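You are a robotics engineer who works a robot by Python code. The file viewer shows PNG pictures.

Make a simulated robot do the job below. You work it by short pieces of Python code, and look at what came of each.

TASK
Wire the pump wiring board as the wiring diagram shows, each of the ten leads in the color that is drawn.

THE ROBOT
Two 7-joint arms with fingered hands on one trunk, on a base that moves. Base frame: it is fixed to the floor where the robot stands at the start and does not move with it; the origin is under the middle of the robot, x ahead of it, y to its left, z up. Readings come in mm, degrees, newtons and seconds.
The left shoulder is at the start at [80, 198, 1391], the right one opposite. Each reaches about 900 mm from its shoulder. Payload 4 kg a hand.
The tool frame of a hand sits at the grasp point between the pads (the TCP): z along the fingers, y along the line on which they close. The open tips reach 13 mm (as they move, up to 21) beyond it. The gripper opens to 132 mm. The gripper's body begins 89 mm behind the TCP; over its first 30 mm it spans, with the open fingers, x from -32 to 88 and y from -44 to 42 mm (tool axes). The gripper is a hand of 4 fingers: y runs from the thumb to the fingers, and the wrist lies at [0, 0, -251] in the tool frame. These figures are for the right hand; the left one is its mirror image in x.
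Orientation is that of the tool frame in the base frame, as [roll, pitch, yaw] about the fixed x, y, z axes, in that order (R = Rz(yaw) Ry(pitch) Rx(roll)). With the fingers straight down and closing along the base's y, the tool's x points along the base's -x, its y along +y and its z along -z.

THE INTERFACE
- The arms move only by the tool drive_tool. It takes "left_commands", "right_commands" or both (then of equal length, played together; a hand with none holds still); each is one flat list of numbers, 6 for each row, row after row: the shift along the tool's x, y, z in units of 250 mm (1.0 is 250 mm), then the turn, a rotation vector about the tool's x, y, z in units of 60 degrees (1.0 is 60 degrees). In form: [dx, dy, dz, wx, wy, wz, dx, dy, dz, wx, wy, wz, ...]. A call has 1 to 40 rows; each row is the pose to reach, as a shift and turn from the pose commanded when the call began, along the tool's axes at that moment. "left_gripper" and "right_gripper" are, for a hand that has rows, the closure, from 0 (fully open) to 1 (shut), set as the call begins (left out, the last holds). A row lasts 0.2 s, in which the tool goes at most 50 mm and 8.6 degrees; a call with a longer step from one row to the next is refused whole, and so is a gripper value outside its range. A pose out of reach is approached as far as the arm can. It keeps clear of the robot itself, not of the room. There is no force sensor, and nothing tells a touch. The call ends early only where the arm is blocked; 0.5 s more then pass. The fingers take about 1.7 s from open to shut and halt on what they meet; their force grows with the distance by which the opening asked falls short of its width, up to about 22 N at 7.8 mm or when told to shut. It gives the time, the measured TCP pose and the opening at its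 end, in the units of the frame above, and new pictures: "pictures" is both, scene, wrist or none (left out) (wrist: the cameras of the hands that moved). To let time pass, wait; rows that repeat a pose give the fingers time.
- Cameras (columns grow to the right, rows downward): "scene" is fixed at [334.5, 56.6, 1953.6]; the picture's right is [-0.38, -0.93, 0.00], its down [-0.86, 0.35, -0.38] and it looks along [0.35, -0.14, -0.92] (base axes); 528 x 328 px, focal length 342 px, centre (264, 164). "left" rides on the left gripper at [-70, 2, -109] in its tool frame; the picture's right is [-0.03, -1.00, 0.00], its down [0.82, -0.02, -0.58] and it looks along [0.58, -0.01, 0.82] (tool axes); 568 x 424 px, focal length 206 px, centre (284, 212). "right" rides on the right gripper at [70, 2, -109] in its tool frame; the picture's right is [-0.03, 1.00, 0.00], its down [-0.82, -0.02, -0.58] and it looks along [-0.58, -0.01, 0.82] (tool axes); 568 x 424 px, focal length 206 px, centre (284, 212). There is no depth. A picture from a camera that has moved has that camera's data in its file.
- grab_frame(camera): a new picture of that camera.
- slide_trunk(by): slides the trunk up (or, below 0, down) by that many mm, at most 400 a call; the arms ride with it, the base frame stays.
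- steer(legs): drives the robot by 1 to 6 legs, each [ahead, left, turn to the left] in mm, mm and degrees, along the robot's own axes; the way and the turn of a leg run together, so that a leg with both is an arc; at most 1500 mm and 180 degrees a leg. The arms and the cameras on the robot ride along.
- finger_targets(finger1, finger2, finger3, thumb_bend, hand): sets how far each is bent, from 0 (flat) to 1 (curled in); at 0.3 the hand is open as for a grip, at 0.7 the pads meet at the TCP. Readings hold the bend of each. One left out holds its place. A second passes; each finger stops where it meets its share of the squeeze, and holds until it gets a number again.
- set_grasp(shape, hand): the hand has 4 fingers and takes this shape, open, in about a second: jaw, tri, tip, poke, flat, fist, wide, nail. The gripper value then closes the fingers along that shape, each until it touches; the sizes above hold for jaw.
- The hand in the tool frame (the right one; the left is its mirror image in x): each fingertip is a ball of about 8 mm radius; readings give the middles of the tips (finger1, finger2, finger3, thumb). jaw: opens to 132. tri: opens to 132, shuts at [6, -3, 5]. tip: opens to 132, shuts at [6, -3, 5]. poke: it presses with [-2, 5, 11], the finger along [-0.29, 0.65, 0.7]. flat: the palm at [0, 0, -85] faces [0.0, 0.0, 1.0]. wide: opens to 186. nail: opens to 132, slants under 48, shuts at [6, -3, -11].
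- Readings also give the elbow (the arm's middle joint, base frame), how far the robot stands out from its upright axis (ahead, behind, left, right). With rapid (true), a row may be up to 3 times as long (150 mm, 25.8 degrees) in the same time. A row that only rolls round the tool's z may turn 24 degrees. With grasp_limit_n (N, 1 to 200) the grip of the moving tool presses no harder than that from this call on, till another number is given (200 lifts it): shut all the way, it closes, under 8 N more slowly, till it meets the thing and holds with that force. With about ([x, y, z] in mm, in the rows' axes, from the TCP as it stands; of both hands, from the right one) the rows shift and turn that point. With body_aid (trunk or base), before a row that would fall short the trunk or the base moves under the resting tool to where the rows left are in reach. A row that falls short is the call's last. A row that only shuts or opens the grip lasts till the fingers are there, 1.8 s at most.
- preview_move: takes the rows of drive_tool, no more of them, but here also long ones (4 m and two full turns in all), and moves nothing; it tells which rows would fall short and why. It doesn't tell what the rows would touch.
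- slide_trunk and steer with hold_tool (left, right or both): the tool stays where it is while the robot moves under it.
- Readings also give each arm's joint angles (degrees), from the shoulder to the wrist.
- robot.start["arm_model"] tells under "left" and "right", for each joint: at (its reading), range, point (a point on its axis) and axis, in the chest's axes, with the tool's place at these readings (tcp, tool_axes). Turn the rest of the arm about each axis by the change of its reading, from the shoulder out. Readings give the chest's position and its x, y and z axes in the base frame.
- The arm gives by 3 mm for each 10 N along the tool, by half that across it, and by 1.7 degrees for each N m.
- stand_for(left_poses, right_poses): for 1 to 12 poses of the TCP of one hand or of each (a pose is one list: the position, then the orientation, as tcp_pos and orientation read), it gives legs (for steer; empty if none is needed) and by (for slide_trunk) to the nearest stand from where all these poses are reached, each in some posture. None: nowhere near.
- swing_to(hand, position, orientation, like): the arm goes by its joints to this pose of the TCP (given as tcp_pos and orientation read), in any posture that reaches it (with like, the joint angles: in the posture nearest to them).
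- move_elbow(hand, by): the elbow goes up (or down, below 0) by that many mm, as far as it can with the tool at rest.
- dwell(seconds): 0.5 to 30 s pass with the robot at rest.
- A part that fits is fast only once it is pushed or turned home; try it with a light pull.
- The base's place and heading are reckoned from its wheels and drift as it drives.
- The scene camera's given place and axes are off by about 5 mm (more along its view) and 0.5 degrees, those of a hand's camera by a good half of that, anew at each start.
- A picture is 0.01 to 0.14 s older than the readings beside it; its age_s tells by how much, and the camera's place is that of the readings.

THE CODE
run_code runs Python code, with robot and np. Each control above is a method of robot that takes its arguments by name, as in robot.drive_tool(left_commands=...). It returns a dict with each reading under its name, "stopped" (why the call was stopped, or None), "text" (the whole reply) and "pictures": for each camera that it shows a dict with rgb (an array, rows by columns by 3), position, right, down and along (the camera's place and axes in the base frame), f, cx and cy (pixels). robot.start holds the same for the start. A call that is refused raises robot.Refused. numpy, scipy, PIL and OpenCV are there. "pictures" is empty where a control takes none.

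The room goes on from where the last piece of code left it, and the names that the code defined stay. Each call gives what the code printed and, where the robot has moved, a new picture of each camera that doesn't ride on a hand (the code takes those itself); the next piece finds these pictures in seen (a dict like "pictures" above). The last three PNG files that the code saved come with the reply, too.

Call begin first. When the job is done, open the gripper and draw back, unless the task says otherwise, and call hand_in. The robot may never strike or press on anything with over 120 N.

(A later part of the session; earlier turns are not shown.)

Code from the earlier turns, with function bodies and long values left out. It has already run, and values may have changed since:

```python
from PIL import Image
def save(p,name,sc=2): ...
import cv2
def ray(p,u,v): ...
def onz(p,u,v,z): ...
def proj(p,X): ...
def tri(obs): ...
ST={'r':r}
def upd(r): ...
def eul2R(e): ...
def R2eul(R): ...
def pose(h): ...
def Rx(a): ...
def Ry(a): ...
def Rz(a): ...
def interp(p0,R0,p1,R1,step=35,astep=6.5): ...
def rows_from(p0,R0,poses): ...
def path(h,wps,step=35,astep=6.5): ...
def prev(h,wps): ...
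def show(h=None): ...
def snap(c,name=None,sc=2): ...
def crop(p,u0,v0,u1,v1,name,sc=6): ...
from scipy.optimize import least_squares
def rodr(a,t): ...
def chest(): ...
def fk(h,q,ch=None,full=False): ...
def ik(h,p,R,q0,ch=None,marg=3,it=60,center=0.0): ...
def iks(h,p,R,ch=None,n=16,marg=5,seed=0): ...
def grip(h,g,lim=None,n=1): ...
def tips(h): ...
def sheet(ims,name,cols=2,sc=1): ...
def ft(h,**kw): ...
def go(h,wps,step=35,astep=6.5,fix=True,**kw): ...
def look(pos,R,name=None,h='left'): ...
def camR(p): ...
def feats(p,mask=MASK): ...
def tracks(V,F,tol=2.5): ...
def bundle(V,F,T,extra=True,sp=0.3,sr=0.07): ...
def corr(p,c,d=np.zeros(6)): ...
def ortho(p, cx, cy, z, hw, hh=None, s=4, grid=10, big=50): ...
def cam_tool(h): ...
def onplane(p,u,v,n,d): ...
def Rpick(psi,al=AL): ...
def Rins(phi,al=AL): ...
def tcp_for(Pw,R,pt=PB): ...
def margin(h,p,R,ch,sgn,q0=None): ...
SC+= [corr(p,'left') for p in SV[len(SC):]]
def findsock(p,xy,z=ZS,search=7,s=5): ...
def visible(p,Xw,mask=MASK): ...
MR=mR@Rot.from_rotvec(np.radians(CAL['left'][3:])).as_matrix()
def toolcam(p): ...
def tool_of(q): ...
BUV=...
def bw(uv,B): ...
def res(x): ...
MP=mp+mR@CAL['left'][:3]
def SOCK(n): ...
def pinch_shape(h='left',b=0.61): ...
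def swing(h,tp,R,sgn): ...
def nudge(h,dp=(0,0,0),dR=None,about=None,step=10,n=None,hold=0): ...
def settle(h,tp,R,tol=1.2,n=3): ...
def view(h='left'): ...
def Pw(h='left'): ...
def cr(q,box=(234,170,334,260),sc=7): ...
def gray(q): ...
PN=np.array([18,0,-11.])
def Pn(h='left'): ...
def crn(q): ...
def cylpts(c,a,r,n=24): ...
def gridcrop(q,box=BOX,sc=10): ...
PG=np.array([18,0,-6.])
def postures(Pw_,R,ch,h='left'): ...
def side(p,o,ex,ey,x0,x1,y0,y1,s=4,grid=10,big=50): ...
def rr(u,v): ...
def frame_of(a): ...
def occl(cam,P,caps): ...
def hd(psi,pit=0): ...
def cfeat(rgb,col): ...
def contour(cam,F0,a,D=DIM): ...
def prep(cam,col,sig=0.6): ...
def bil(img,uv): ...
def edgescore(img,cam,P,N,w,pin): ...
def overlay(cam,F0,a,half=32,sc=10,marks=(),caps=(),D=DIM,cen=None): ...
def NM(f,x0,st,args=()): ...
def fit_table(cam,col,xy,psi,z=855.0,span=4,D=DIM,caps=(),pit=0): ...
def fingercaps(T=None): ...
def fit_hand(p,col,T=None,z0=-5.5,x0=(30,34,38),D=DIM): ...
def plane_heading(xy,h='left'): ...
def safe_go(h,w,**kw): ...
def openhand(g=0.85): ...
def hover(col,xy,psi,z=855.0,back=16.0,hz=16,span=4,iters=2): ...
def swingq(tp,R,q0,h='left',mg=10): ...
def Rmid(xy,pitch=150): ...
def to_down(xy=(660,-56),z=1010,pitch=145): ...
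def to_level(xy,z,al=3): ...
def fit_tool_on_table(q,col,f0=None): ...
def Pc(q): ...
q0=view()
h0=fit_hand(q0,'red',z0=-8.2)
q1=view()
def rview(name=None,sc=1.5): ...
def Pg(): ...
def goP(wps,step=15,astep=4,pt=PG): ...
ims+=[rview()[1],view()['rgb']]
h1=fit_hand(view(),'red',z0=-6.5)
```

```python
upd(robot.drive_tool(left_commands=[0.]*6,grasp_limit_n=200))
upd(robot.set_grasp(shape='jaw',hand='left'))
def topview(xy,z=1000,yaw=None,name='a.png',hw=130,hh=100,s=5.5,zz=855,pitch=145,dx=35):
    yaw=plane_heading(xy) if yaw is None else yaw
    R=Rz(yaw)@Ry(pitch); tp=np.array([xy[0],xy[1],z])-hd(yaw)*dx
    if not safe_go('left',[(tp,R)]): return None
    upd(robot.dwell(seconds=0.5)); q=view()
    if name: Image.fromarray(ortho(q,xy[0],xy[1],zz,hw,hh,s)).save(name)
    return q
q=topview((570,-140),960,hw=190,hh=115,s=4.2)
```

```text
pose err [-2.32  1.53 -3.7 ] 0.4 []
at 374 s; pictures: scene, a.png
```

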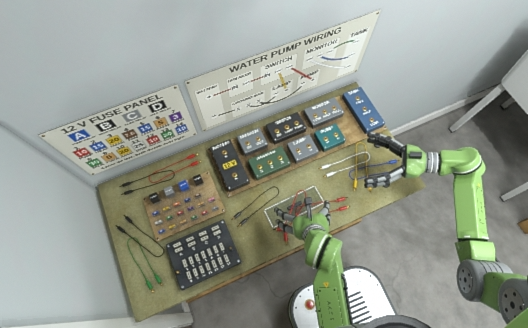

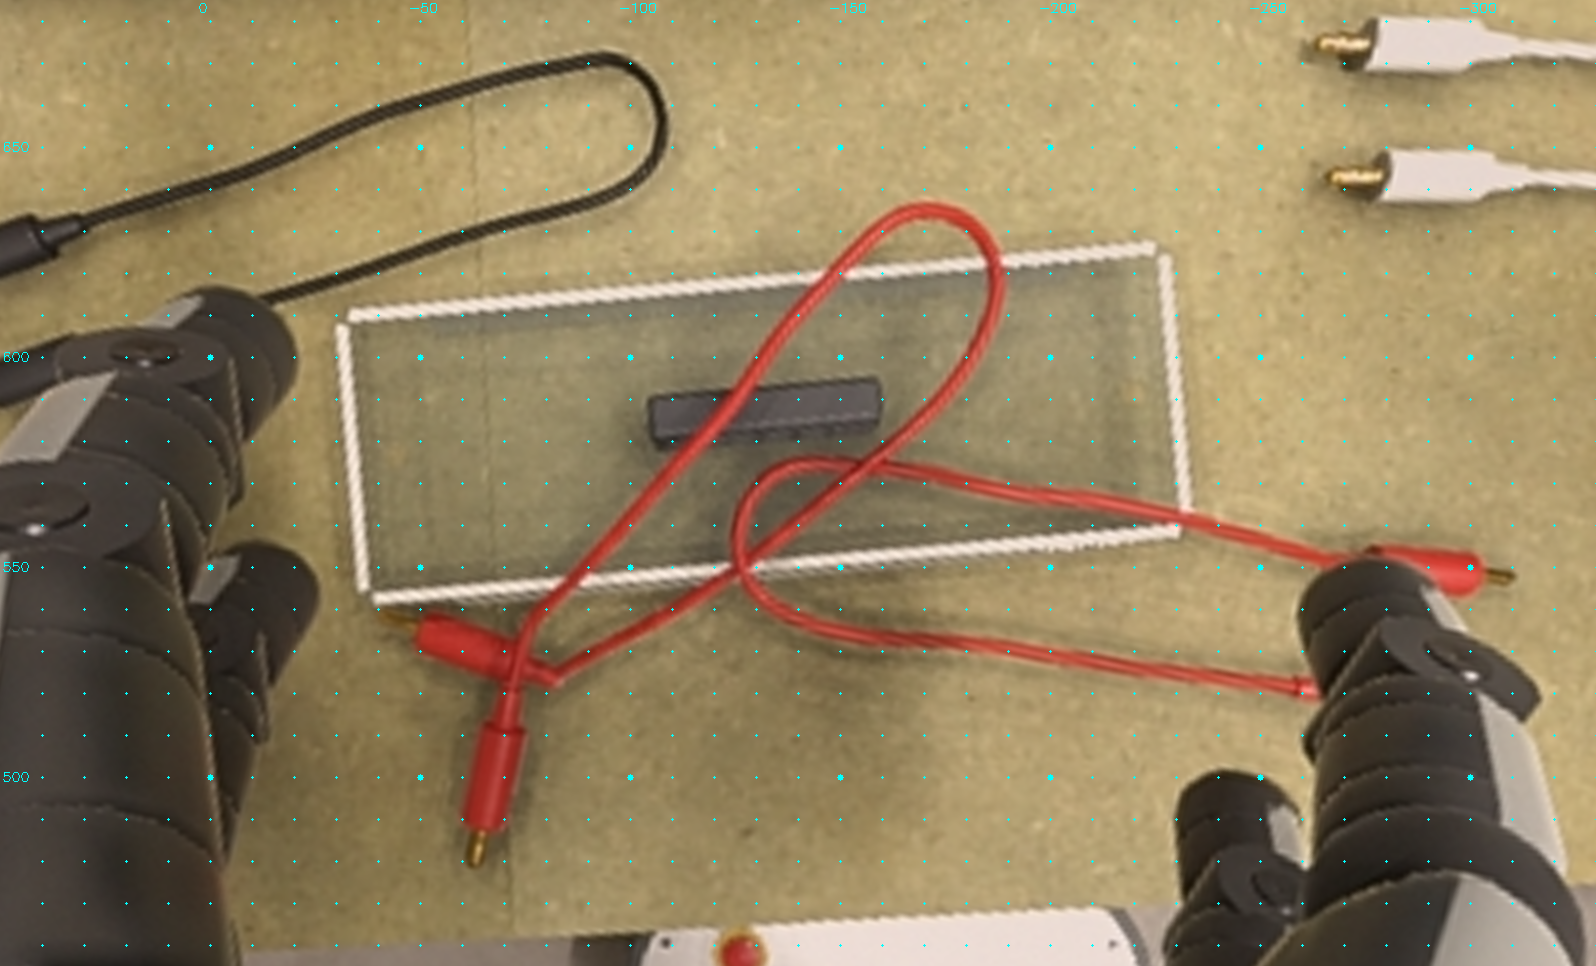

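```python
def capsw(q):
    pt,Rt=tool_of(q); return [(pt+Rt@c,r) for c,r in fingercaps()]
def fit3d(views,col,mid,psi,pit=0,span=0):
    imgs=[prep(v,col) for v,_ in views]
    def f(x):
        a=hd(x[3],x[4]); s=0
        for (v,caps),im in zip(views,imgs):
            P,N,w,pn=contour(v,x[:3]+a*12,a); s-=edgescore(im,v,P,N,w*occl(v,P,caps)+1e-6,pn)
        return s/len(views)
    C=np.array(views[0][0]['position']); d=(np.array(mid)-C); d/=-d[2]
    g=sorted((f(np.r_[np.array(mid)-d*dz,psi,pt_]),dz,pt_) for dz in np.arange(-2,14+span,1.5) for pt_ in(pit-15,pit,pit+15))
    best=min((NM(f,np.r_[np.array(mid)-d*dz,psi,pt_],[.8,.8,1,3,5]) for _,dz,pt_ in g[:3]),key=lambda s:s.fun); x=best.x; a=hd(x[3],x[4])
    return dict(mid=x[:3],psi=round(float(x[3]),1),pit=round(float(x[4]),1),a=a,F=x[:3]+a*12,score=round(float(-best.fun),1))
qtop=q; f=fit_table(qtop,'red',(499,-67),172); print(f)
PA=np.array([-18,0,-11.])
openhand(0.86)
R=Rpick(f['psi'],0)
goP([([520,-70,930],Rpick(175,-15)),(np.r_[f['mid'][:2],890],R)],pt=PA)
qh2=view(); g=fit3d([(qtop,()),(qh2,capsw(qh2))],'red',f['mid'],f['psi']); print(g)
sheet([overlay(qtop,g['F'],g['a'],40,7),overlay(qh2,g['F'],g['a'],40,7),qh2['rgb']],'a.png',3)
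```

```text
{'mid': array([500.7 , -67.43, 855.  ]), 'psi': 166.4, 'F': array([489.03, -64.6 , 855.  ]), 'a': array([-0.97,  0.24,  0.  ]), 'score': 40.9}
pose err [2.7 0.8 4.9] 0.3 []
{'mid': array([500.96, -68.23, 856.66]), 'psi': 165.0, 'pit': -16.3, 'a': array([-0.93,  0.25, -0.28]), 'F': array([489.83, -65.25, 853.29]), 'score': 38.2}
at 381 s; pictures: scene, a.png
```

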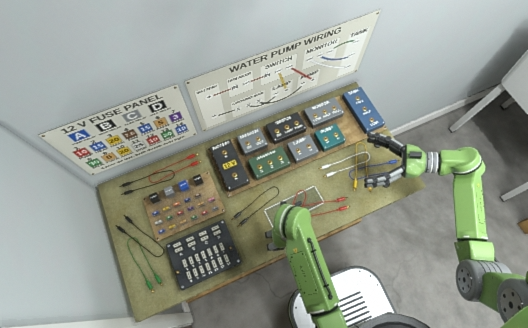

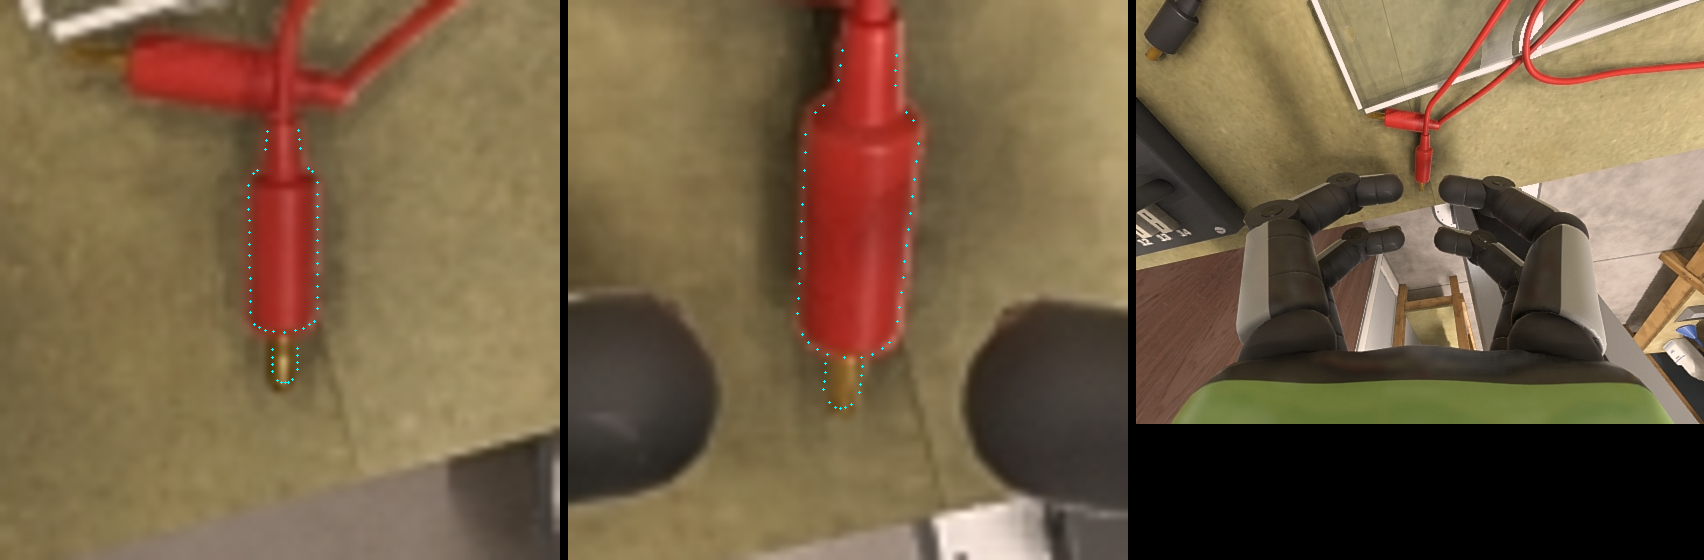

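```python
def Pa():
    p,R=pose('left'); return p+R@PA
R=Rpick(165,0); tp=tcp_for([500,-68,868],R,PA)
go('left',[(tp,R)],step=8); settle('left',tp,R)
nudge('left',np.array([500,-68,856.0])-Pa(),step=4,hold=2); print(Pa())
grip('left',0.98,7); upd(robot.dwell(seconds=0.7)); tips('left'); ims=[cr(view(),(224,140,344,240),5)]
nudge('left',[0,0,18],step=6,hold=1); tips('left'); ims.append(cr(view(),(224,140,344,240),5))
sheet(ims,'a.png',2)
```

```text
[501.   -68.39 856.97]
nail 5.5 [0.74, 0.76, 0.76, 0.58] [[-18.0, 9.9, -11.5], [18.3, 5.2, -12.9], [17.9, -6.1, -13.3], [-18.8, -12.6, -11.8]]
nail 5.3 [0.74, 0.76, 0.76, 0.58] [[-18.0, 9.9, -11.5], [18.3, 5.2, -12.9], [17.9, -6.1, -13.3], [-18.8, -12.6, -11.8]]
at 388 s; pictures: scene, a.png
```

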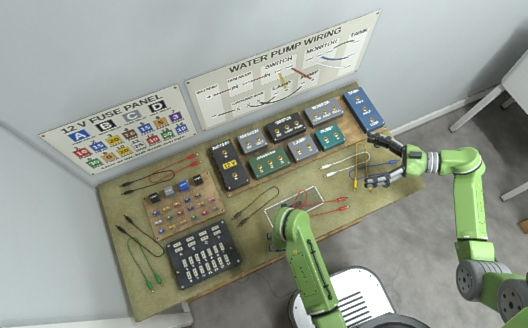

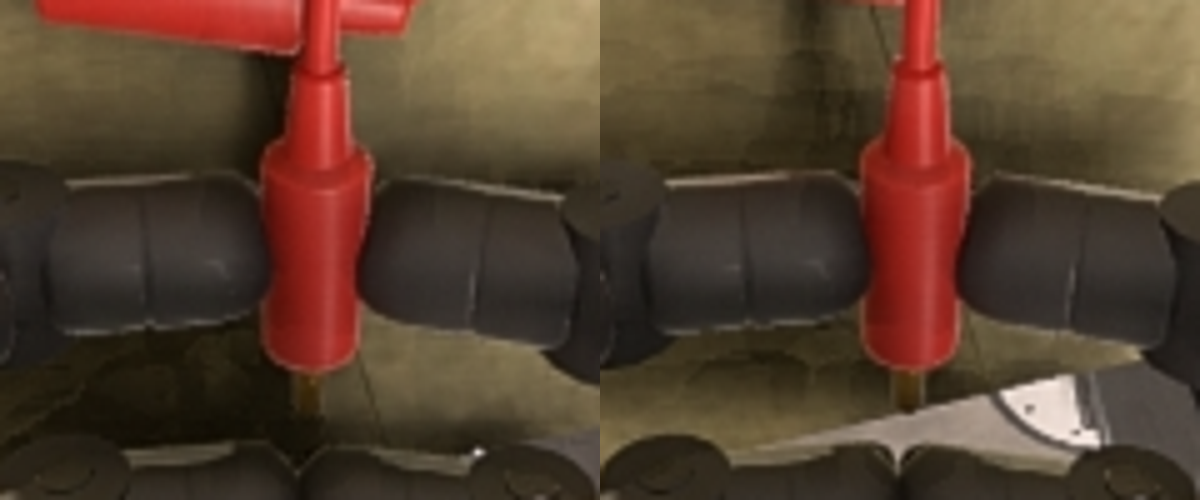

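```python
goP([([505,-40,890],Rpick(140,0)),([515,20,885],Rpick(100,0)),([515,28,864],Rpick(98,0))],step=12,pt=PA)
nudge('left',[0,0,860.0-Pa()[2]],step=3,hold=1); print(Pa())
grip('left',0.86,200); upd(robot.dwell(seconds=0.5)); nudge('left',[0,0,30],step=8)
f=hover('red',(515,28),98,back=15); show('left')
sheet([f['im'],f['q']['rgb']],'a.png',2)
```

```text
[515.06  29.84 859.74]
fit [516.33  23.29 855.  ] 125.4 score 38.2 err [ 0.65 -3.12] 27.7
fit [518.63  25.11 855.  ] 122.7 score 33.3 err [-0.32 -0.4 ] -2.7
left [529.2, 8.1, 862.7] [-180.0, -0.1, 125.4] gap 17.5 J [11.3, -30.7, 55.9, 73.7, 42.3, -122.4, 66.7] elb [224.3, -49.7, 1102.1]
at 402 s; pictures: scene, a.png
```

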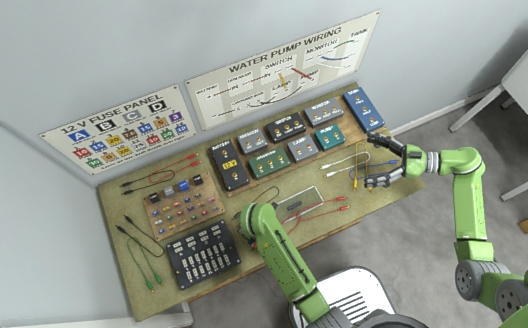

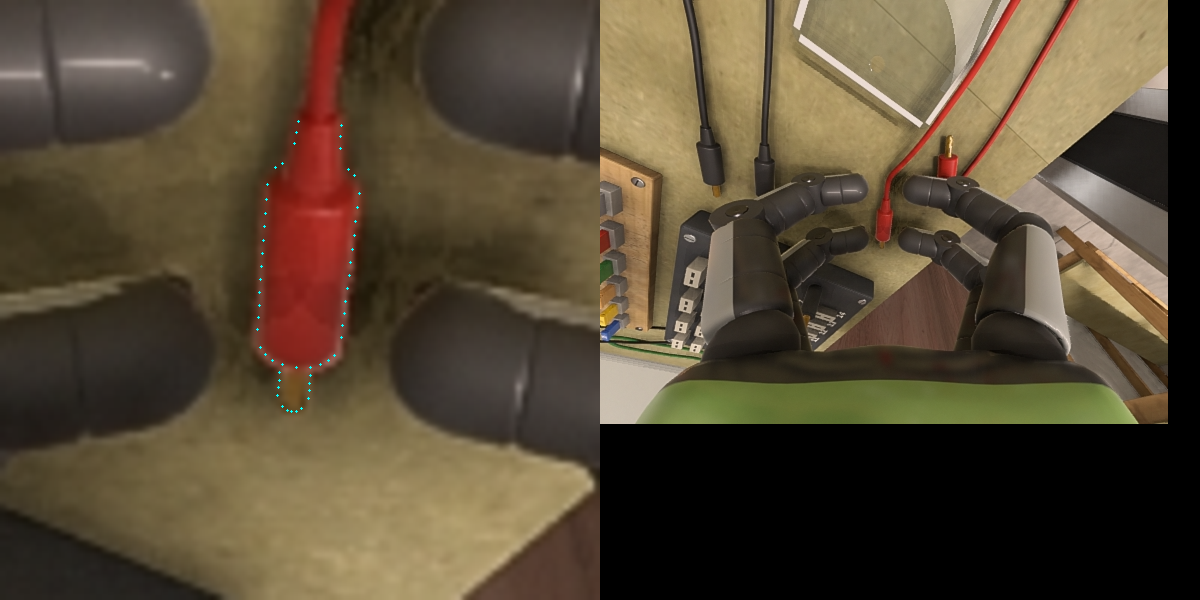

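```python
nudge('left',[0,0,40],step=10)
upd(robot.set_grasp(shape='jaw',hand='left'))
goP([([540,-30,960],Rpick(160,-25))])
qtop=topview((550,-100),960,hw=190,hh=115,s=4.2,dx=70)
```

```text
STOPPED: stopped in row 6 (left hand): the arm was blocked (arm near the robot's body); the commanded pose is now the measured one
32.1, 89.7, -138.2, 105.4, -25.0]
right_elbow: [195.4, -443.3, 1065.6]
left joints allow a turn about the tool's z of: [270.0, 0.0]
trunk travel left (down, up): [-794.0, 46.0]
robot x, y, heading: [124.8, -254.2, -0.3]
stands out: [553.0, 275.0, 327.0, 391.0]
chest position: [128.7, -250.7, 1384.6]
chest axes: [[1.0, -0.0046, -0.0013], [0.0046, 1.0, 0.0], [0.0013, 0.0, 1.0]]
stopped in row 6 (left hand): the arm was blocked (arm near the robot's body); the commanded pose is now the measured one
STOPPED: stopped in row 1 (left hand): the arm was blocked (arm near the robot's body); the commanded pose is now the measured one
, 32.1, 89.7, -138.2, 105.4, -25.0]
right_elbow: [195.4, -443.3, 1065.6]
left joints allow a turn about the tool's z of: [270.0, 0.0]
trunk travel left (down, up): [-794.0, 46.0]
robot x, y, heading: [124.8, -254.2, -0.3]
stands out: [552.0, 275.0, 327.0, 391.0]
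chest position: [128.3, -250.8, 1384.6]
chest axes: [[1.0, -0.0047, -0.001], [0.0047, 1.0, 0.0], [0.001, 0.0, 1.0]]
stopped in row 1 (left hand): the arm was blocked (arm near the robot's body); the commanded pose is now the measured one
at 407 s; pictures: scene
```

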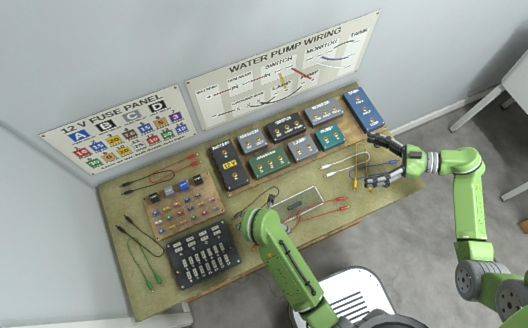

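```python
show('left')
nudge('left',[70,0,20],step=15); show('left')
qtop=topview((560,-100),980,hw=190,hh=115,s=4.2,dx=-10,pitch=155); show('left')
```

```text
left [539.1, -9.8, 926.2] [177.9, 10.3, 139.6] gap 131.9 J [13.2, -40.8, 66.1, 81.4, 49.3, -122.3, 80.7] elb [202.4, -54.5, 1121.4]
left [607.4, -8.8, 947.2] [177.9, 10.3, 139.6] gap 131.9 J [10.9, -26.1, 67.9, 66.9, 50.6, -125.0, 84.7] elb [271.6, -41.9, 1133.7]
left [572.4, -101.7, 979.1] [179.9, 24.8, 172.6] gap 131.9 J [-7.1, -50.2, 70.5, 90.7, 32.7, -103.9, 122.5] elb [168.9, -52.3, 1131.7]
at 411 s; pictures: scene, a.png
```

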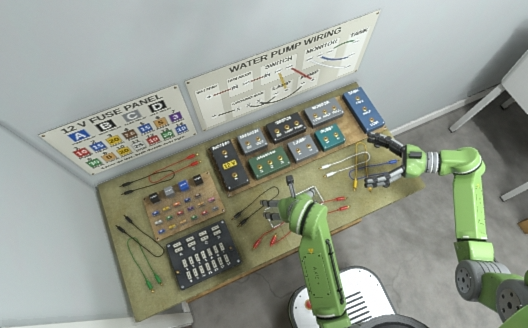

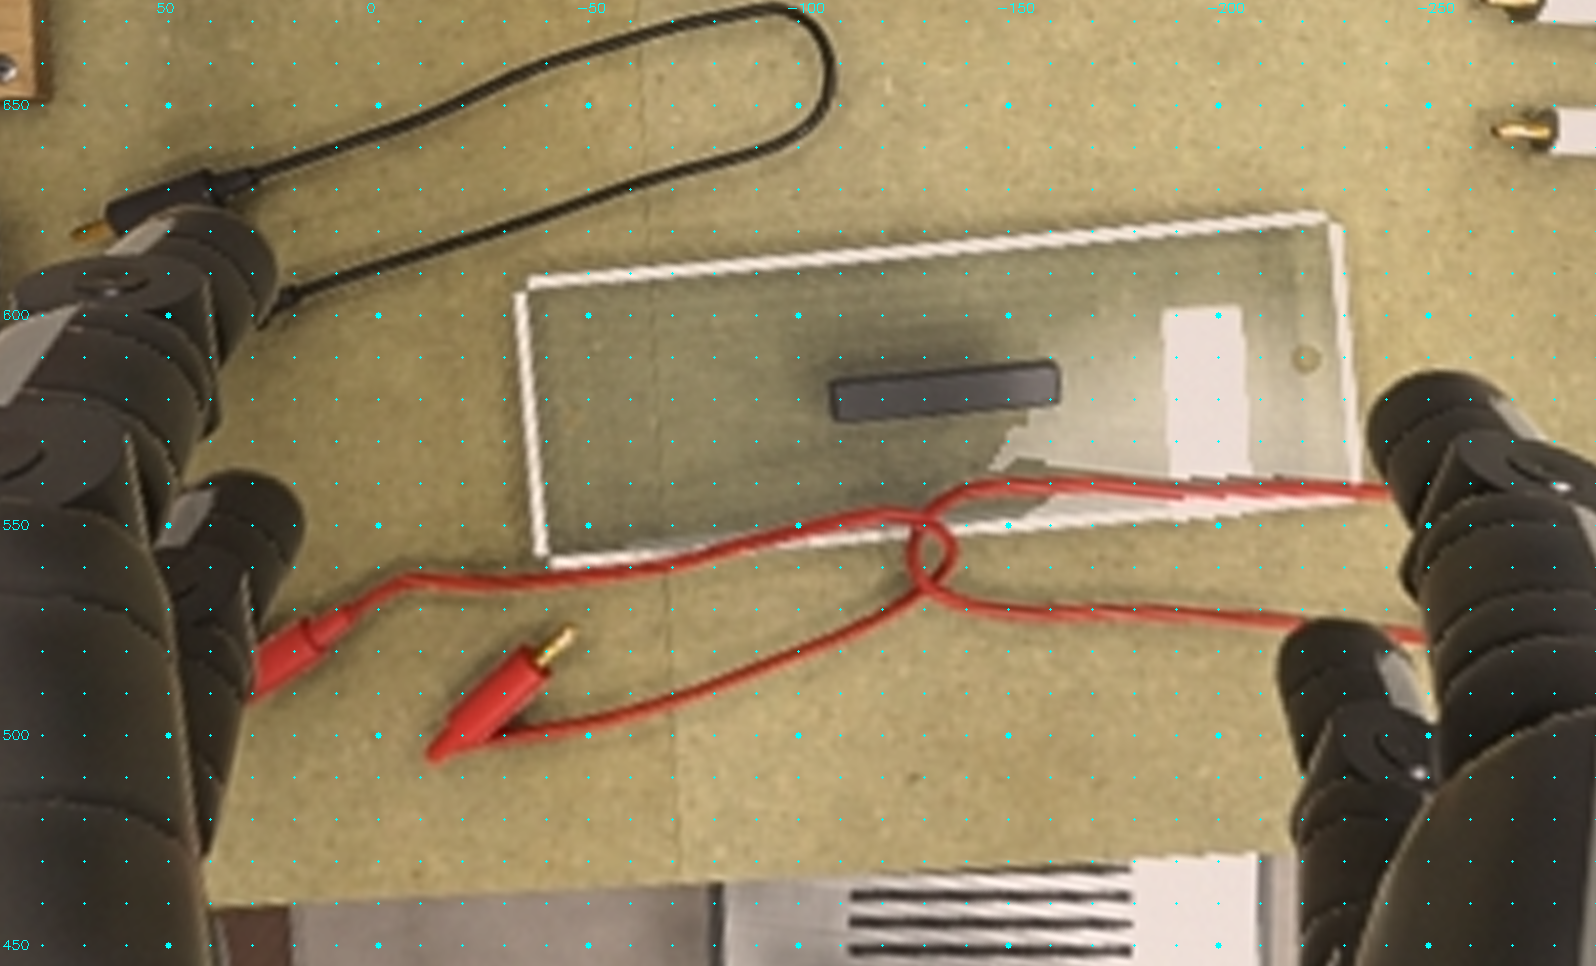

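```python
def locate(col,xy,psi,z=855.0,span=5,q=None):
    q=q or view(); f=fit_table(q,col,xy,psi,z,span,caps=capsw(q)); f['q']=q; print('loc',f['mid'],f['psi'],f['score']); return f
def Pp(pt):
    p,R=pose('left'); return p+R@pt
def shift_plug(col,xy,psi,dest,dpsi,z=855.0,pt=PA,g=0.86,lift=20,via=(),flip=False):
    """pinch at body middle with pair at tool point pt, carry low, lay down"""
    off=180 if flip else 0
    openhand(g); R=Rpick(psi+off,0); Pt=np.array([xy[0],xy[1],z+35])
    if not goP([(Pt+[0,0,20],R),(Pt,R)],step=20,pt=pt): return
    settle('left',tcp_for(Pt,R,pt),R)
    f=locate(col,xy,psi,z); im=overlay(f['q'],f['F'],f['a'],40,5)
    if f['score']<22: print('bad fit'); return im
    e=f['mid']-(lambda t:t[0]+t[1]@pt)(tool_of(f['q'])); d=(f['psi']-psi+180)%360-180
    nudge('left',[e[0],e[1],-20],Rz(d),pt,hold=1); nudge('left',[0,0,z+1.0-Pp(pt)[2]],step=4,hold=2); print('down',Pp(pt))
    grip('left',0.98,7); upd(robot.dwell(seconds=0.7)); tips('left')
    nudge('left',[0,0,lift],step=6,hold=1); im2=cr(view(),(234,150,334,270),3)
    Rd=Rpick(dpsi+off,0); dz=dest[2] if len(dest)>2 else z
    goP(list(via)+[([dest[0],dest[1],dz+lift],Rd),([dest[0],dest[1],dz+10],Rd)],step=10,pt=pt)
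    nudge('left',[0,0,dz+3.5-Pp(pt)[2]],step=3,hold=1); print('laid',Pp(pt))
    grip('left',g,200); upd(robot.dwell(seconds=0.5)); nudge('left',[0,0,35],step=8)
    return im,im2
goP([([560,0,950],Rpick(140,-8))])
o=shift_plug('red',(519,24),123,(522,58),95)
qq=view(); sheet([o[0],o[1],qq['rgb']],'a.png',3)
```

```text
pose err [ 0.2  1.7 -2.6] 0.5 []
loc [516.43  24.65 855.  ] 123.4 37.5
down [515.46  27.46 858.94]
nail 5.4 [0.74, 0.76, 0.76, 0.58] [[-18.0, 10.1, -12.1], [18.0, 6.0, -12.4], [17.9, -6.1, -12.7], [-18.0, -11.0, -11.6]]
pose err [-3.33 -9.93  5.5 ] 1.1 []
laid [519.84  47.96 868.53]
at 432 s; pictures: scene, a.png
```

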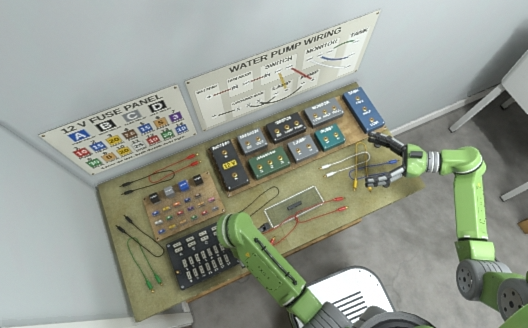

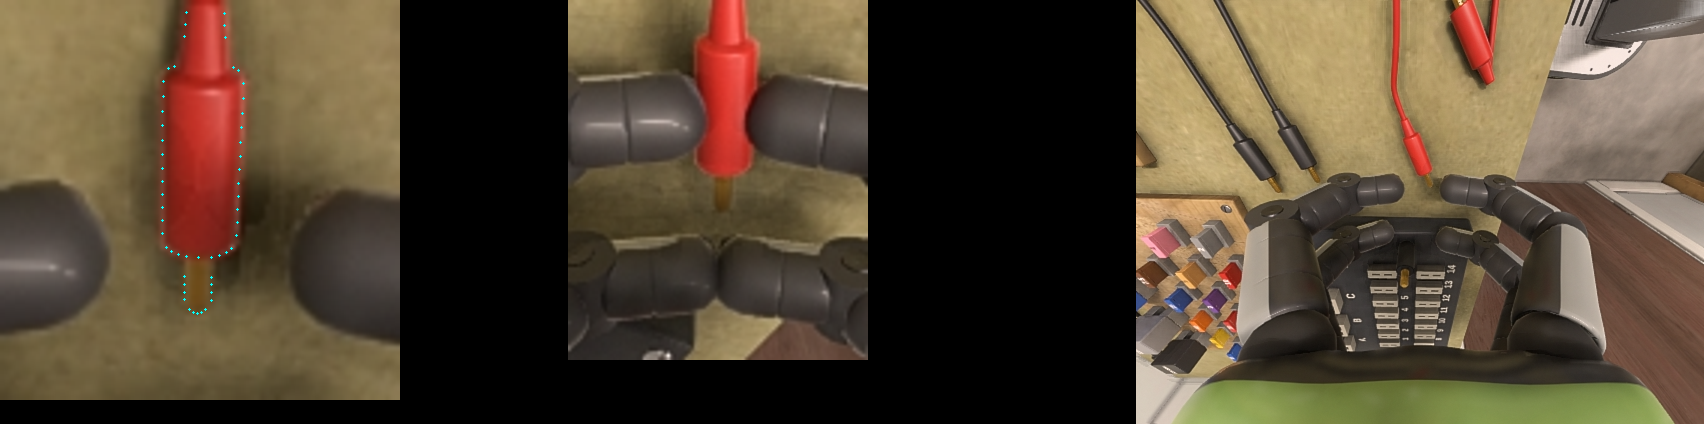

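```python
B0=np.array([835.49,14.89,2.95])
def w2b(P,B=None):
    B=ST['B'] if B is None else B; a=np.radians(B[2]); P=np.atleast_2d(np.array(P,float)); d=P[:,:2]-B[:2]
    return np.c_[d@[np.sin(a),-np.cos(a)],d@[np.cos(a),np.sin(a)],P[:,2] if P.shape[1]>2 else np.zeros(len(P))]
def boxw(c,top):
    b=w2b(np.array(c,float),B0); return (b[:,0].min(),b[:,0].max(),b[:,1].min(),b[:,1].max(),top)
OB={'bat':(-37,37,-130,37,890),'brk':(63,147,-34,37,890),'sw':(173,297,-34,37,890),'mon':(323,447,-34,37,890),'tank':(483,557,-132,37,890),
'gnd':(63,187,-131,-60,890),'lamp':(209,293,-131,-60,890),'pump':(315,399,-131,-60,890),'board':(-48,568,-143,49,858),
'fpanel':boxw([(615,288),(625,90),(474,82),(462,281)],869),'fsock':boxw([(603,262),(612,112),(485,112),(478,250)],880),
'stud1':boxw([(518,92),(530,104)],906),'stud2':boxw([(508,262),(521,274)],906),
'tray':boxw([(792,321),(804,85),(650,77),(638,313)],858),'fuses':boxw([(730,302),(738,93),(662,90),(652,300)],880),'relays':boxw([(786,296),(793,108),(760,107),(752,294)],897),
'cover':boxw([(543,-42),(608,-39),(621,-226),(556,-229)],868),'handle':boxw([(574,-108),(590,-163)],882),
'table':boxw([(440,432),(894,449),(946,-540),(492,-565)],850),'wall':(-900,1200,86,400,3000),'lwall':(-900,-447,-1500,400,3000)}
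for i,uv in enumerate([(515,178),(516,347)]):
    c=w2b([onz(SC[10],uv[0]/1.5,uv[1]/1.5,862)],np.array([836.93,17.54,2.79]))[0]; OB['nut%d'%i]=(c[0]-12,c[0]+12,c[1]-12,c[1]+12,864)
print({k:np.round(v).tolist() for k,v in OB.items() if k in('fpanel','table','cover','tray','nut0','nut1')})
DONE={}
def hand_spheres(T=None):
    T=np.array(T if T is not None else ST['r']['left_fingertips'],float); S=[]
    for t in T:
        sg=np.sign(t[1]); h=abs(t[1]); x=18*np.sign(t[0])
        if t[2]<-5 and h<40: ch=[(h,t[2],8),(h+10,-15,8.5),(h+21,-20,9.5),(h+29,-33,10),(h+37,-47,11.5),(h*0.5+42,-65,12),(42,-85,13)]
        elif h<40: ch=[(h,t[2],8),(h+7,-3,8.5),(h+14,-12,9.5),(h+21,-28,10),(h+27,-45,11.5),(h*0.5+38,-65,12),(42,-85,13)]
        else: ch=[(h,t[2],8.5),(h+2,t[2]-20,10),(h-3,t[2]-45,12),(h*0.5+20,-70,12),(42,-85,13)]
        S+=[(x,sg*y,z,r) for y,z,r in ch]
    S+=[(x,y,z,8) for x in(-26.5,26.5) for y in(-37,-18,0,18,37) for z in(-90,-105,-120)]
    S+=[(0,0,z,30) for z in(-140,-160,-180,-200)]+[(0,0,-245,52)]+[(-75,0,-108,19),(-50,0,-112,12),(-62,0,-128,8)]
    return np.array(S,float)
def clearance(p,R,S=None,extra=None):
    S=hand_spheres() if S is None else S; b=w2b(p+S[:,:3]@R.T); out=[]
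    O=dict(OB); O.update(extra or {})
    for n in DONE: u,v=BUV[n]; O['plug '+n]=(u-5,u+5,v-5,v+5,921)
    for k,(u0,u1,v0,v1,top) in O.items():
        d=np.c_[np.maximum(u0-b[:,0],b[:,0]-u1),np.maximum(v0-b[:,1],b[:,1]-v1),b[:,2]-top]
        dist=np.linalg.norm(np.maximum(d,0),axis=1)+np.minimum(d.max(1),0)-S[:,3]; i=dist.argmin(); out.append((round(float(dist[i]),1),k,S[i,:3].round().tolist()))
    return sorted(out)
def check(L,tol=0.0,touch=('table',),S=None):
    S=hand_spheres() if S is None else S; p0,R0=pose('left'); c0={k:d for d,k,_ in clearance(p0,R0,S)}
    for p,R in L:
        for d,k,s in clearance(p,R,S)[:4]:
            lim=-4.5 if (k in touch and s[2]>-25) else tol
            if d<lim and d<c0[k]-0.7: print('COLLISION predicted',d,k,s,'at',p.round()); return False
    return True
ST['touch']=('table',)
class Abort(Exception): pass
_go=go
def go(h,wps,step=35,astep=6.5,**kw):
    if h=='left' and not check(path(h,wps,6,2),touch=ST['touch']): raise Abort()
    r=_go(h,wps,step,astep,**kw)
    if r['stopped']: raise Abort()
    return r
_nudge=nudge
def nudge(h,dp=(0,0,0),dR=None,about=None,**kw):
    if h=='left':
        p,R=pose(h); a=np.zeros(3) if about is None else np.array(about,float); R1=R if dR is None else dR@R
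        if not check(interp(p,R,p+R@a+np.array(dp,float)-R1@a,R1,4,2),touch=ST['touch']): raise Abort()
    r=_nudge(h,dp,dR,about,**kw)
    if r['stopped']: raise Abort()
    return r
def upd(r):
    ST['r']=r
    if r.get('stopped'): print('STOPPED:',r['stopped'])
    return r
def goP(wps,step=15,astep=4,pt=PG):
    if not safe_go('left',[(tcp_for(P_,R_,pt),R_) for P_,R_ in wps],step=step,astep=astep): raise Abort()
    return True
print(clearance(*pose('left'))[:4]); print(Pa())
qq=view(); Image.fromarray(ortho(qq,540,20,855,90,90,5)).save('a.png')
```

```text
{'fpanel': [-285.0, -86.0, -359.0, -206.0, 869.0], 'tray': [-308.0, -72.0, -182.0, -28.0, 858.0], 'cover': [42.0, 230.0, -295.0, -227.0, 868.0], 'table': [-437.0, 561.0, -373.0, 82.0, 850.0], 'nut0': [491.0, 515.0, -190.0, -166.0, 864.0], 'nut1': [439.0, 463.0, -327.0, -303.0, 864.0]}
[(-1.3, 'fpanel', [18.0, 31.0, -3.0]), (7.8, 'stud1', [18.0, 24.0, -4.0]), (16.2, 'table', [18.0, 31.0, -3.0]), (17.8, 'fsock', [18.0, 38.0, -12.0])]
[520.82  47.45 883.29]
at 432 s; pictures: a.png
```

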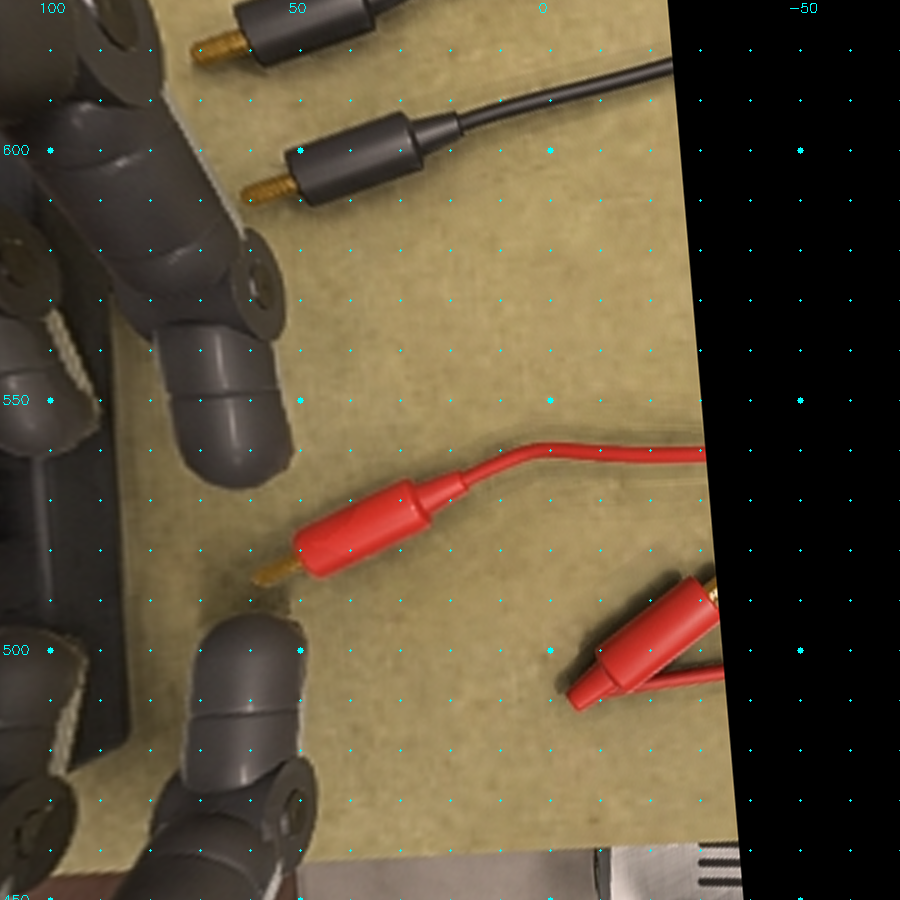

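```python
def loose(name,xy=None,psi=0,z=855.0):
    for k in [k for k in OB if k.startswith('L:'+name+':')]: del OB[k]
    if xy is None: return
    for i,(s,r) in enumerate([(8,4.5),(0,5),(-8,4.5),(-16,2.8),(18,2)]):
        c=w2b([np.array(xy[:2])+hd(psi)[:2]*s])[0]; OB['L:%s:%d'%(name,i)]=(c[0]-r*.8,c[0]+r*.8,c[1]-r*.8,c[1]+r*.8,z+r)
nudge('left',[0,-10,30],step=10); openhand(0.86); tips('left')
fa=locate('red',(524,37),116,q=qq); loose('a',fa['mid'],fa['psi'])
loose('k1',(597,39),109); loose('k2',(626,50),109)
fb=locate('red',(504,-21),-52,q=qq)
R=Rpick(fb['psi']+180,0); print(clearance(tcp_for(np.r_[fb['mid'][:2],858],R,PN),R)[:4])
R=Rpick(100,0); print(clearance(tcp_for([492,-70,858],R,PN),R)[:4])
R=Rpick(160,0); print(clearance(tcp_for([490,-75,858],R,PN),R)[:4])
```

```text
nail 19.0 [0.7, 0.7, 0.7, 0.54] [[-17.6, 16.7, -11.5], [18.1, 17.4, -11.9], [18.5, -17.7, -10.3], [-19.5, -17.6, -10.7]]
loc [524.2   37.27 855.  ] 116.1 41.6
loc [503.44 -22.08 855.  ] -52.0 28.0
[(-4.1, 'cover', [-18.0, 27.0, -15.0]), (-0.7, 'table', [18.0, -18.0, -10.0]), (11.8, 'L:a:3', [18.0, 38.0, -20.0]), (16.8, 'L:a:2', [18.0, 38.0, -20.0])]
[(-0.7, 'table', [18.0, -18.0, -10.0]), (2.3, 'cover', [-18.0, 38.0, -20.0]), (16.6, 'handle', [-18.0, 54.0, -47.0]), (74.9, 'L:a:3', [18.0, 38.0, -20.0])]
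[(-1.3, 'cover', [-18.0, 38.0, -20.0]), (-0.7, 'table', [18.0, -18.0, -10.0]), (48.3, 'handle', [-18.0, 17.0, -12.0]), (49.4, 'L:a:3', [18.0, 54.0, -47.0])]
at 434 s; pictures: scene
```

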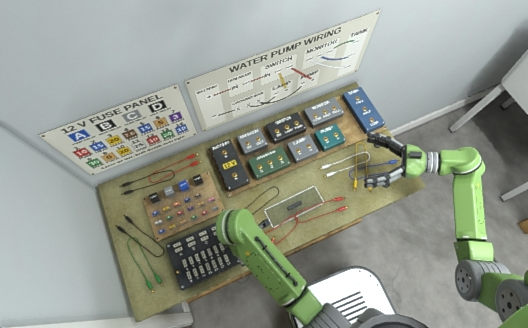

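```python
grip('left',0.96); upd(robot.dwell(seconds=0.5))
R=Rpick(92,-20)
goP([([484,12,900],R),([484,12,868],R)],pt=PN); settle('left',tcp_for([484,12,868],R,PN),R)
nudge('left',[0,0,860-Pn()[2]],step=4,hold=1); print(Pn(),clearance(*pose('left'))[:3])
nudge('left',[0,-45,0],step=5,hold=1); print(Pn())
nudge('left',[0,5,40],step=10)
openhand(0.86); loose('a')
f=hover('red',(524,37),116,back=16); show('left')
sheet([f['im'],f['q']['rgb']],'a.png',2)
```

```text
[481.38  13.59 858.74] [(0.6, 'table', [18.0, -10.0, -11.0]), (6.0, 'L:a:2', [18.0, 32.0, -20.0]), (8.6, 'L:a:1', [18.0, 32.0, -20.0])]
[483.48 -31.62 857.91]
STOPPED: stopped in row 3 (left hand): the arm was blocked (arm near the robot's body); the commanded pose is now the measured one
Traceback (most recent call last):
  File "code68", line 7, in <module>
    nudge('left',[0,5,40],step=10)
    ~~~~~^^^^^^^^^^^^^^^^^^^^^^^^^
  File "code66", line 59, in nudge
    if r['stopped']: raise Abort()
                     ^^^^^^^^^^^^^
Abort
at 443 s; pictures: scene
```

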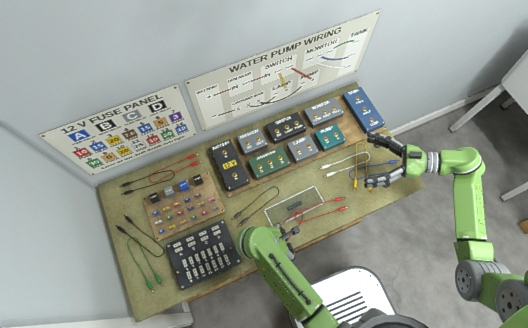

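```python
show('left'); print(Pn())
nudge('left',[30,0,15],step=10); nudge('left',[70,20,30],step=15); show('left')
r=upd(robot.steer(legs=[[-50,20,0]])); print(r['robot x, y, heading'])
openhand(0.86); loose('a')
f=hover('red',(524,37),116,back=16,span=6); show('left')
sheet([f['im'],f['q']['rgb']],'a.png',2)
```

```text
left [484.1, -51.9, 859.6] [-179.8, 20.3, 92.1] gap 5.0 J [18.4, -42.5, 63.5, 72.1, 61.8, -122.1, 28.0] elb [188.9, -59.7, 1116.7]
[483.38 -31.21 863.67]
left [583.9, -31.5, 906.8] [-179.8, 20.3, 92.1] gap 5.0 J [16.6, -22.3, 67.0, 53.4, 66.5, -128.9, 35.7] elb [284.7, -32.1, 1133.8]
[77.5, -231.0, -0.4]
fit [514.6   25.91 855.  ] 130.5 score 23.6 err [-8.21 -9.83] 14.5
fit [521.83  15.49 855.  ] 118.9 score 34.1 err [ 6.41 -9.27] -11.9
left [528.1, 8.7, 861.7] [-179.8, 0.0, 130.8] gap 17.4 J [6.8, -24.9, 65.4, 53.7, 38.5, -115.7, 72.8] elb [223.1, -26.0, 1128.1]
at 453 s; pictures: scene, a.png
```

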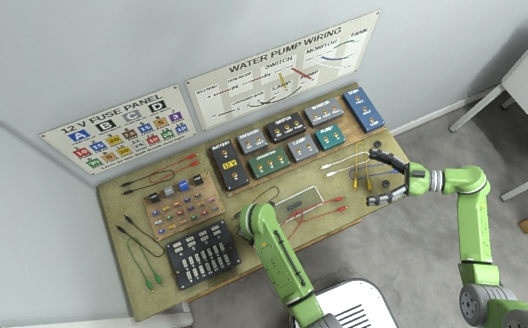

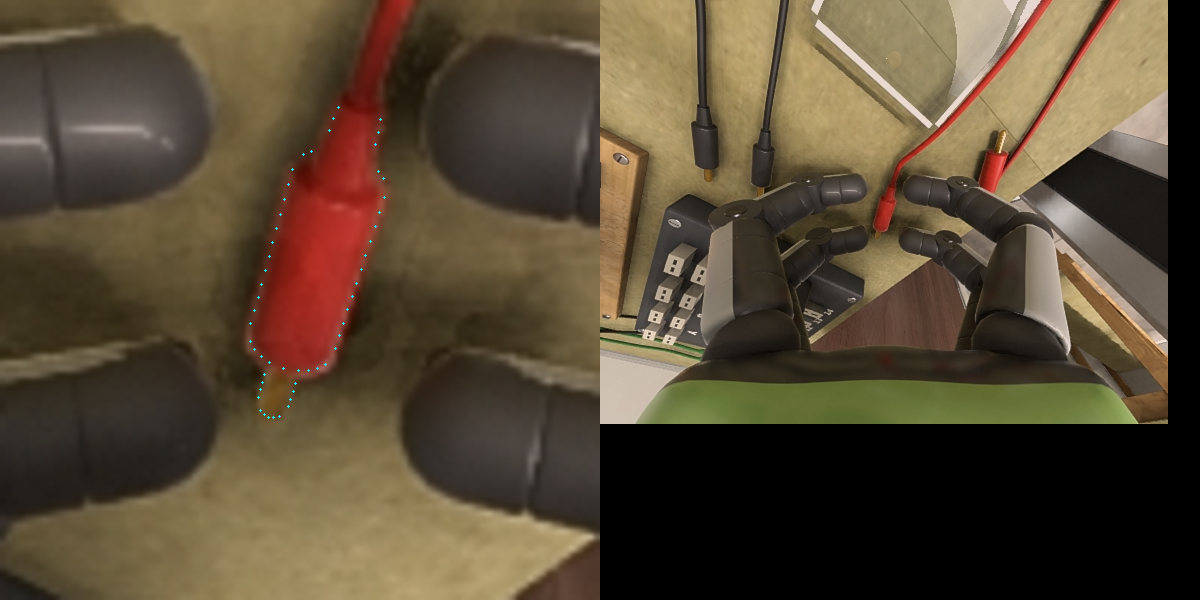

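```python
def handmask(q):
    tc=toolcam(q); m=np.full((424,568),255,np.uint8); m[342:]=0
    for x,y,z,r in hand_spheres()[:28 if abs(ST['r']['left_fingertips'][0][1])<40 else 20]:
        c=np.array([x,y,z]); d=(c-MP)@MR[:,2]
        if d>15: u,v=proj(tc,c); cv2.circle(m,(int(u),int(v)),int((r+5)*206/d),0,-1)
    return m
def socks_in(q,B=None,search=9):
    m=handmask(q); out={}
    for n in BUV:
        if n in DONE: continue
        X=bw(BUV[n],ST['B'] if B is None else B)
        if visible(q,X,m) and np.linalg.norm(X-q['position'])<420:
            c=findsock(q,X[:2],search=search)
            if c is not None: out[n]=c
    return out
def reloc(q=None,search=12):
    q=q or view(); S=socks_in(q,search=search)
    if len(S)<2: print('reloc: too few',list(S)); return
    s=least_squares(lambda B:np.r_[np.concatenate([(bw(BUV[n],B)-c)[:2] for n,c in S.items()]),(B[2]-ST['B'][2])*2],ST['B'],loss='soft_l1',f_scale=0.7)
    print('reloc',len(S),'B',s.x,'shift',s.x-ST['B'],'med res',np.median(np.abs(s.fun)).round(2)); ST['B']=s.x
v1=f['q']; c1=capsw(v1)
goP([([545,15,915],Rpick(125,-5)),([560,10,930],Rpick(150,-30))],pt=PN); v2=view(); reloc(v2)
g=fit3d([(v1,c1),(v2,capsw(v2))],'red',f['mid'],f['psi'],span=6); print(g)
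sheet([overlay(v1,g['F'],g['a'],40,5),overlay(v2,g['F'],g['a'],40,5),v2['rgb']],'a.png',3); Image.fromarray(ortho(v2,550,-40,855,130,90,5)).save('b.png')
```

```text
reloc: too few ['BAT-']
{'mid': array([520.5 ,  16.83, 853.3 ]), 'psi': 119.0, 'pit': 0.9, 'a': array([-0.48,  0.87,  0.02]), 'F': array([514.69,  27.32, 853.48]), 'score': 36.9}
at 456 s; pictures: scene, a.png, b.png
```

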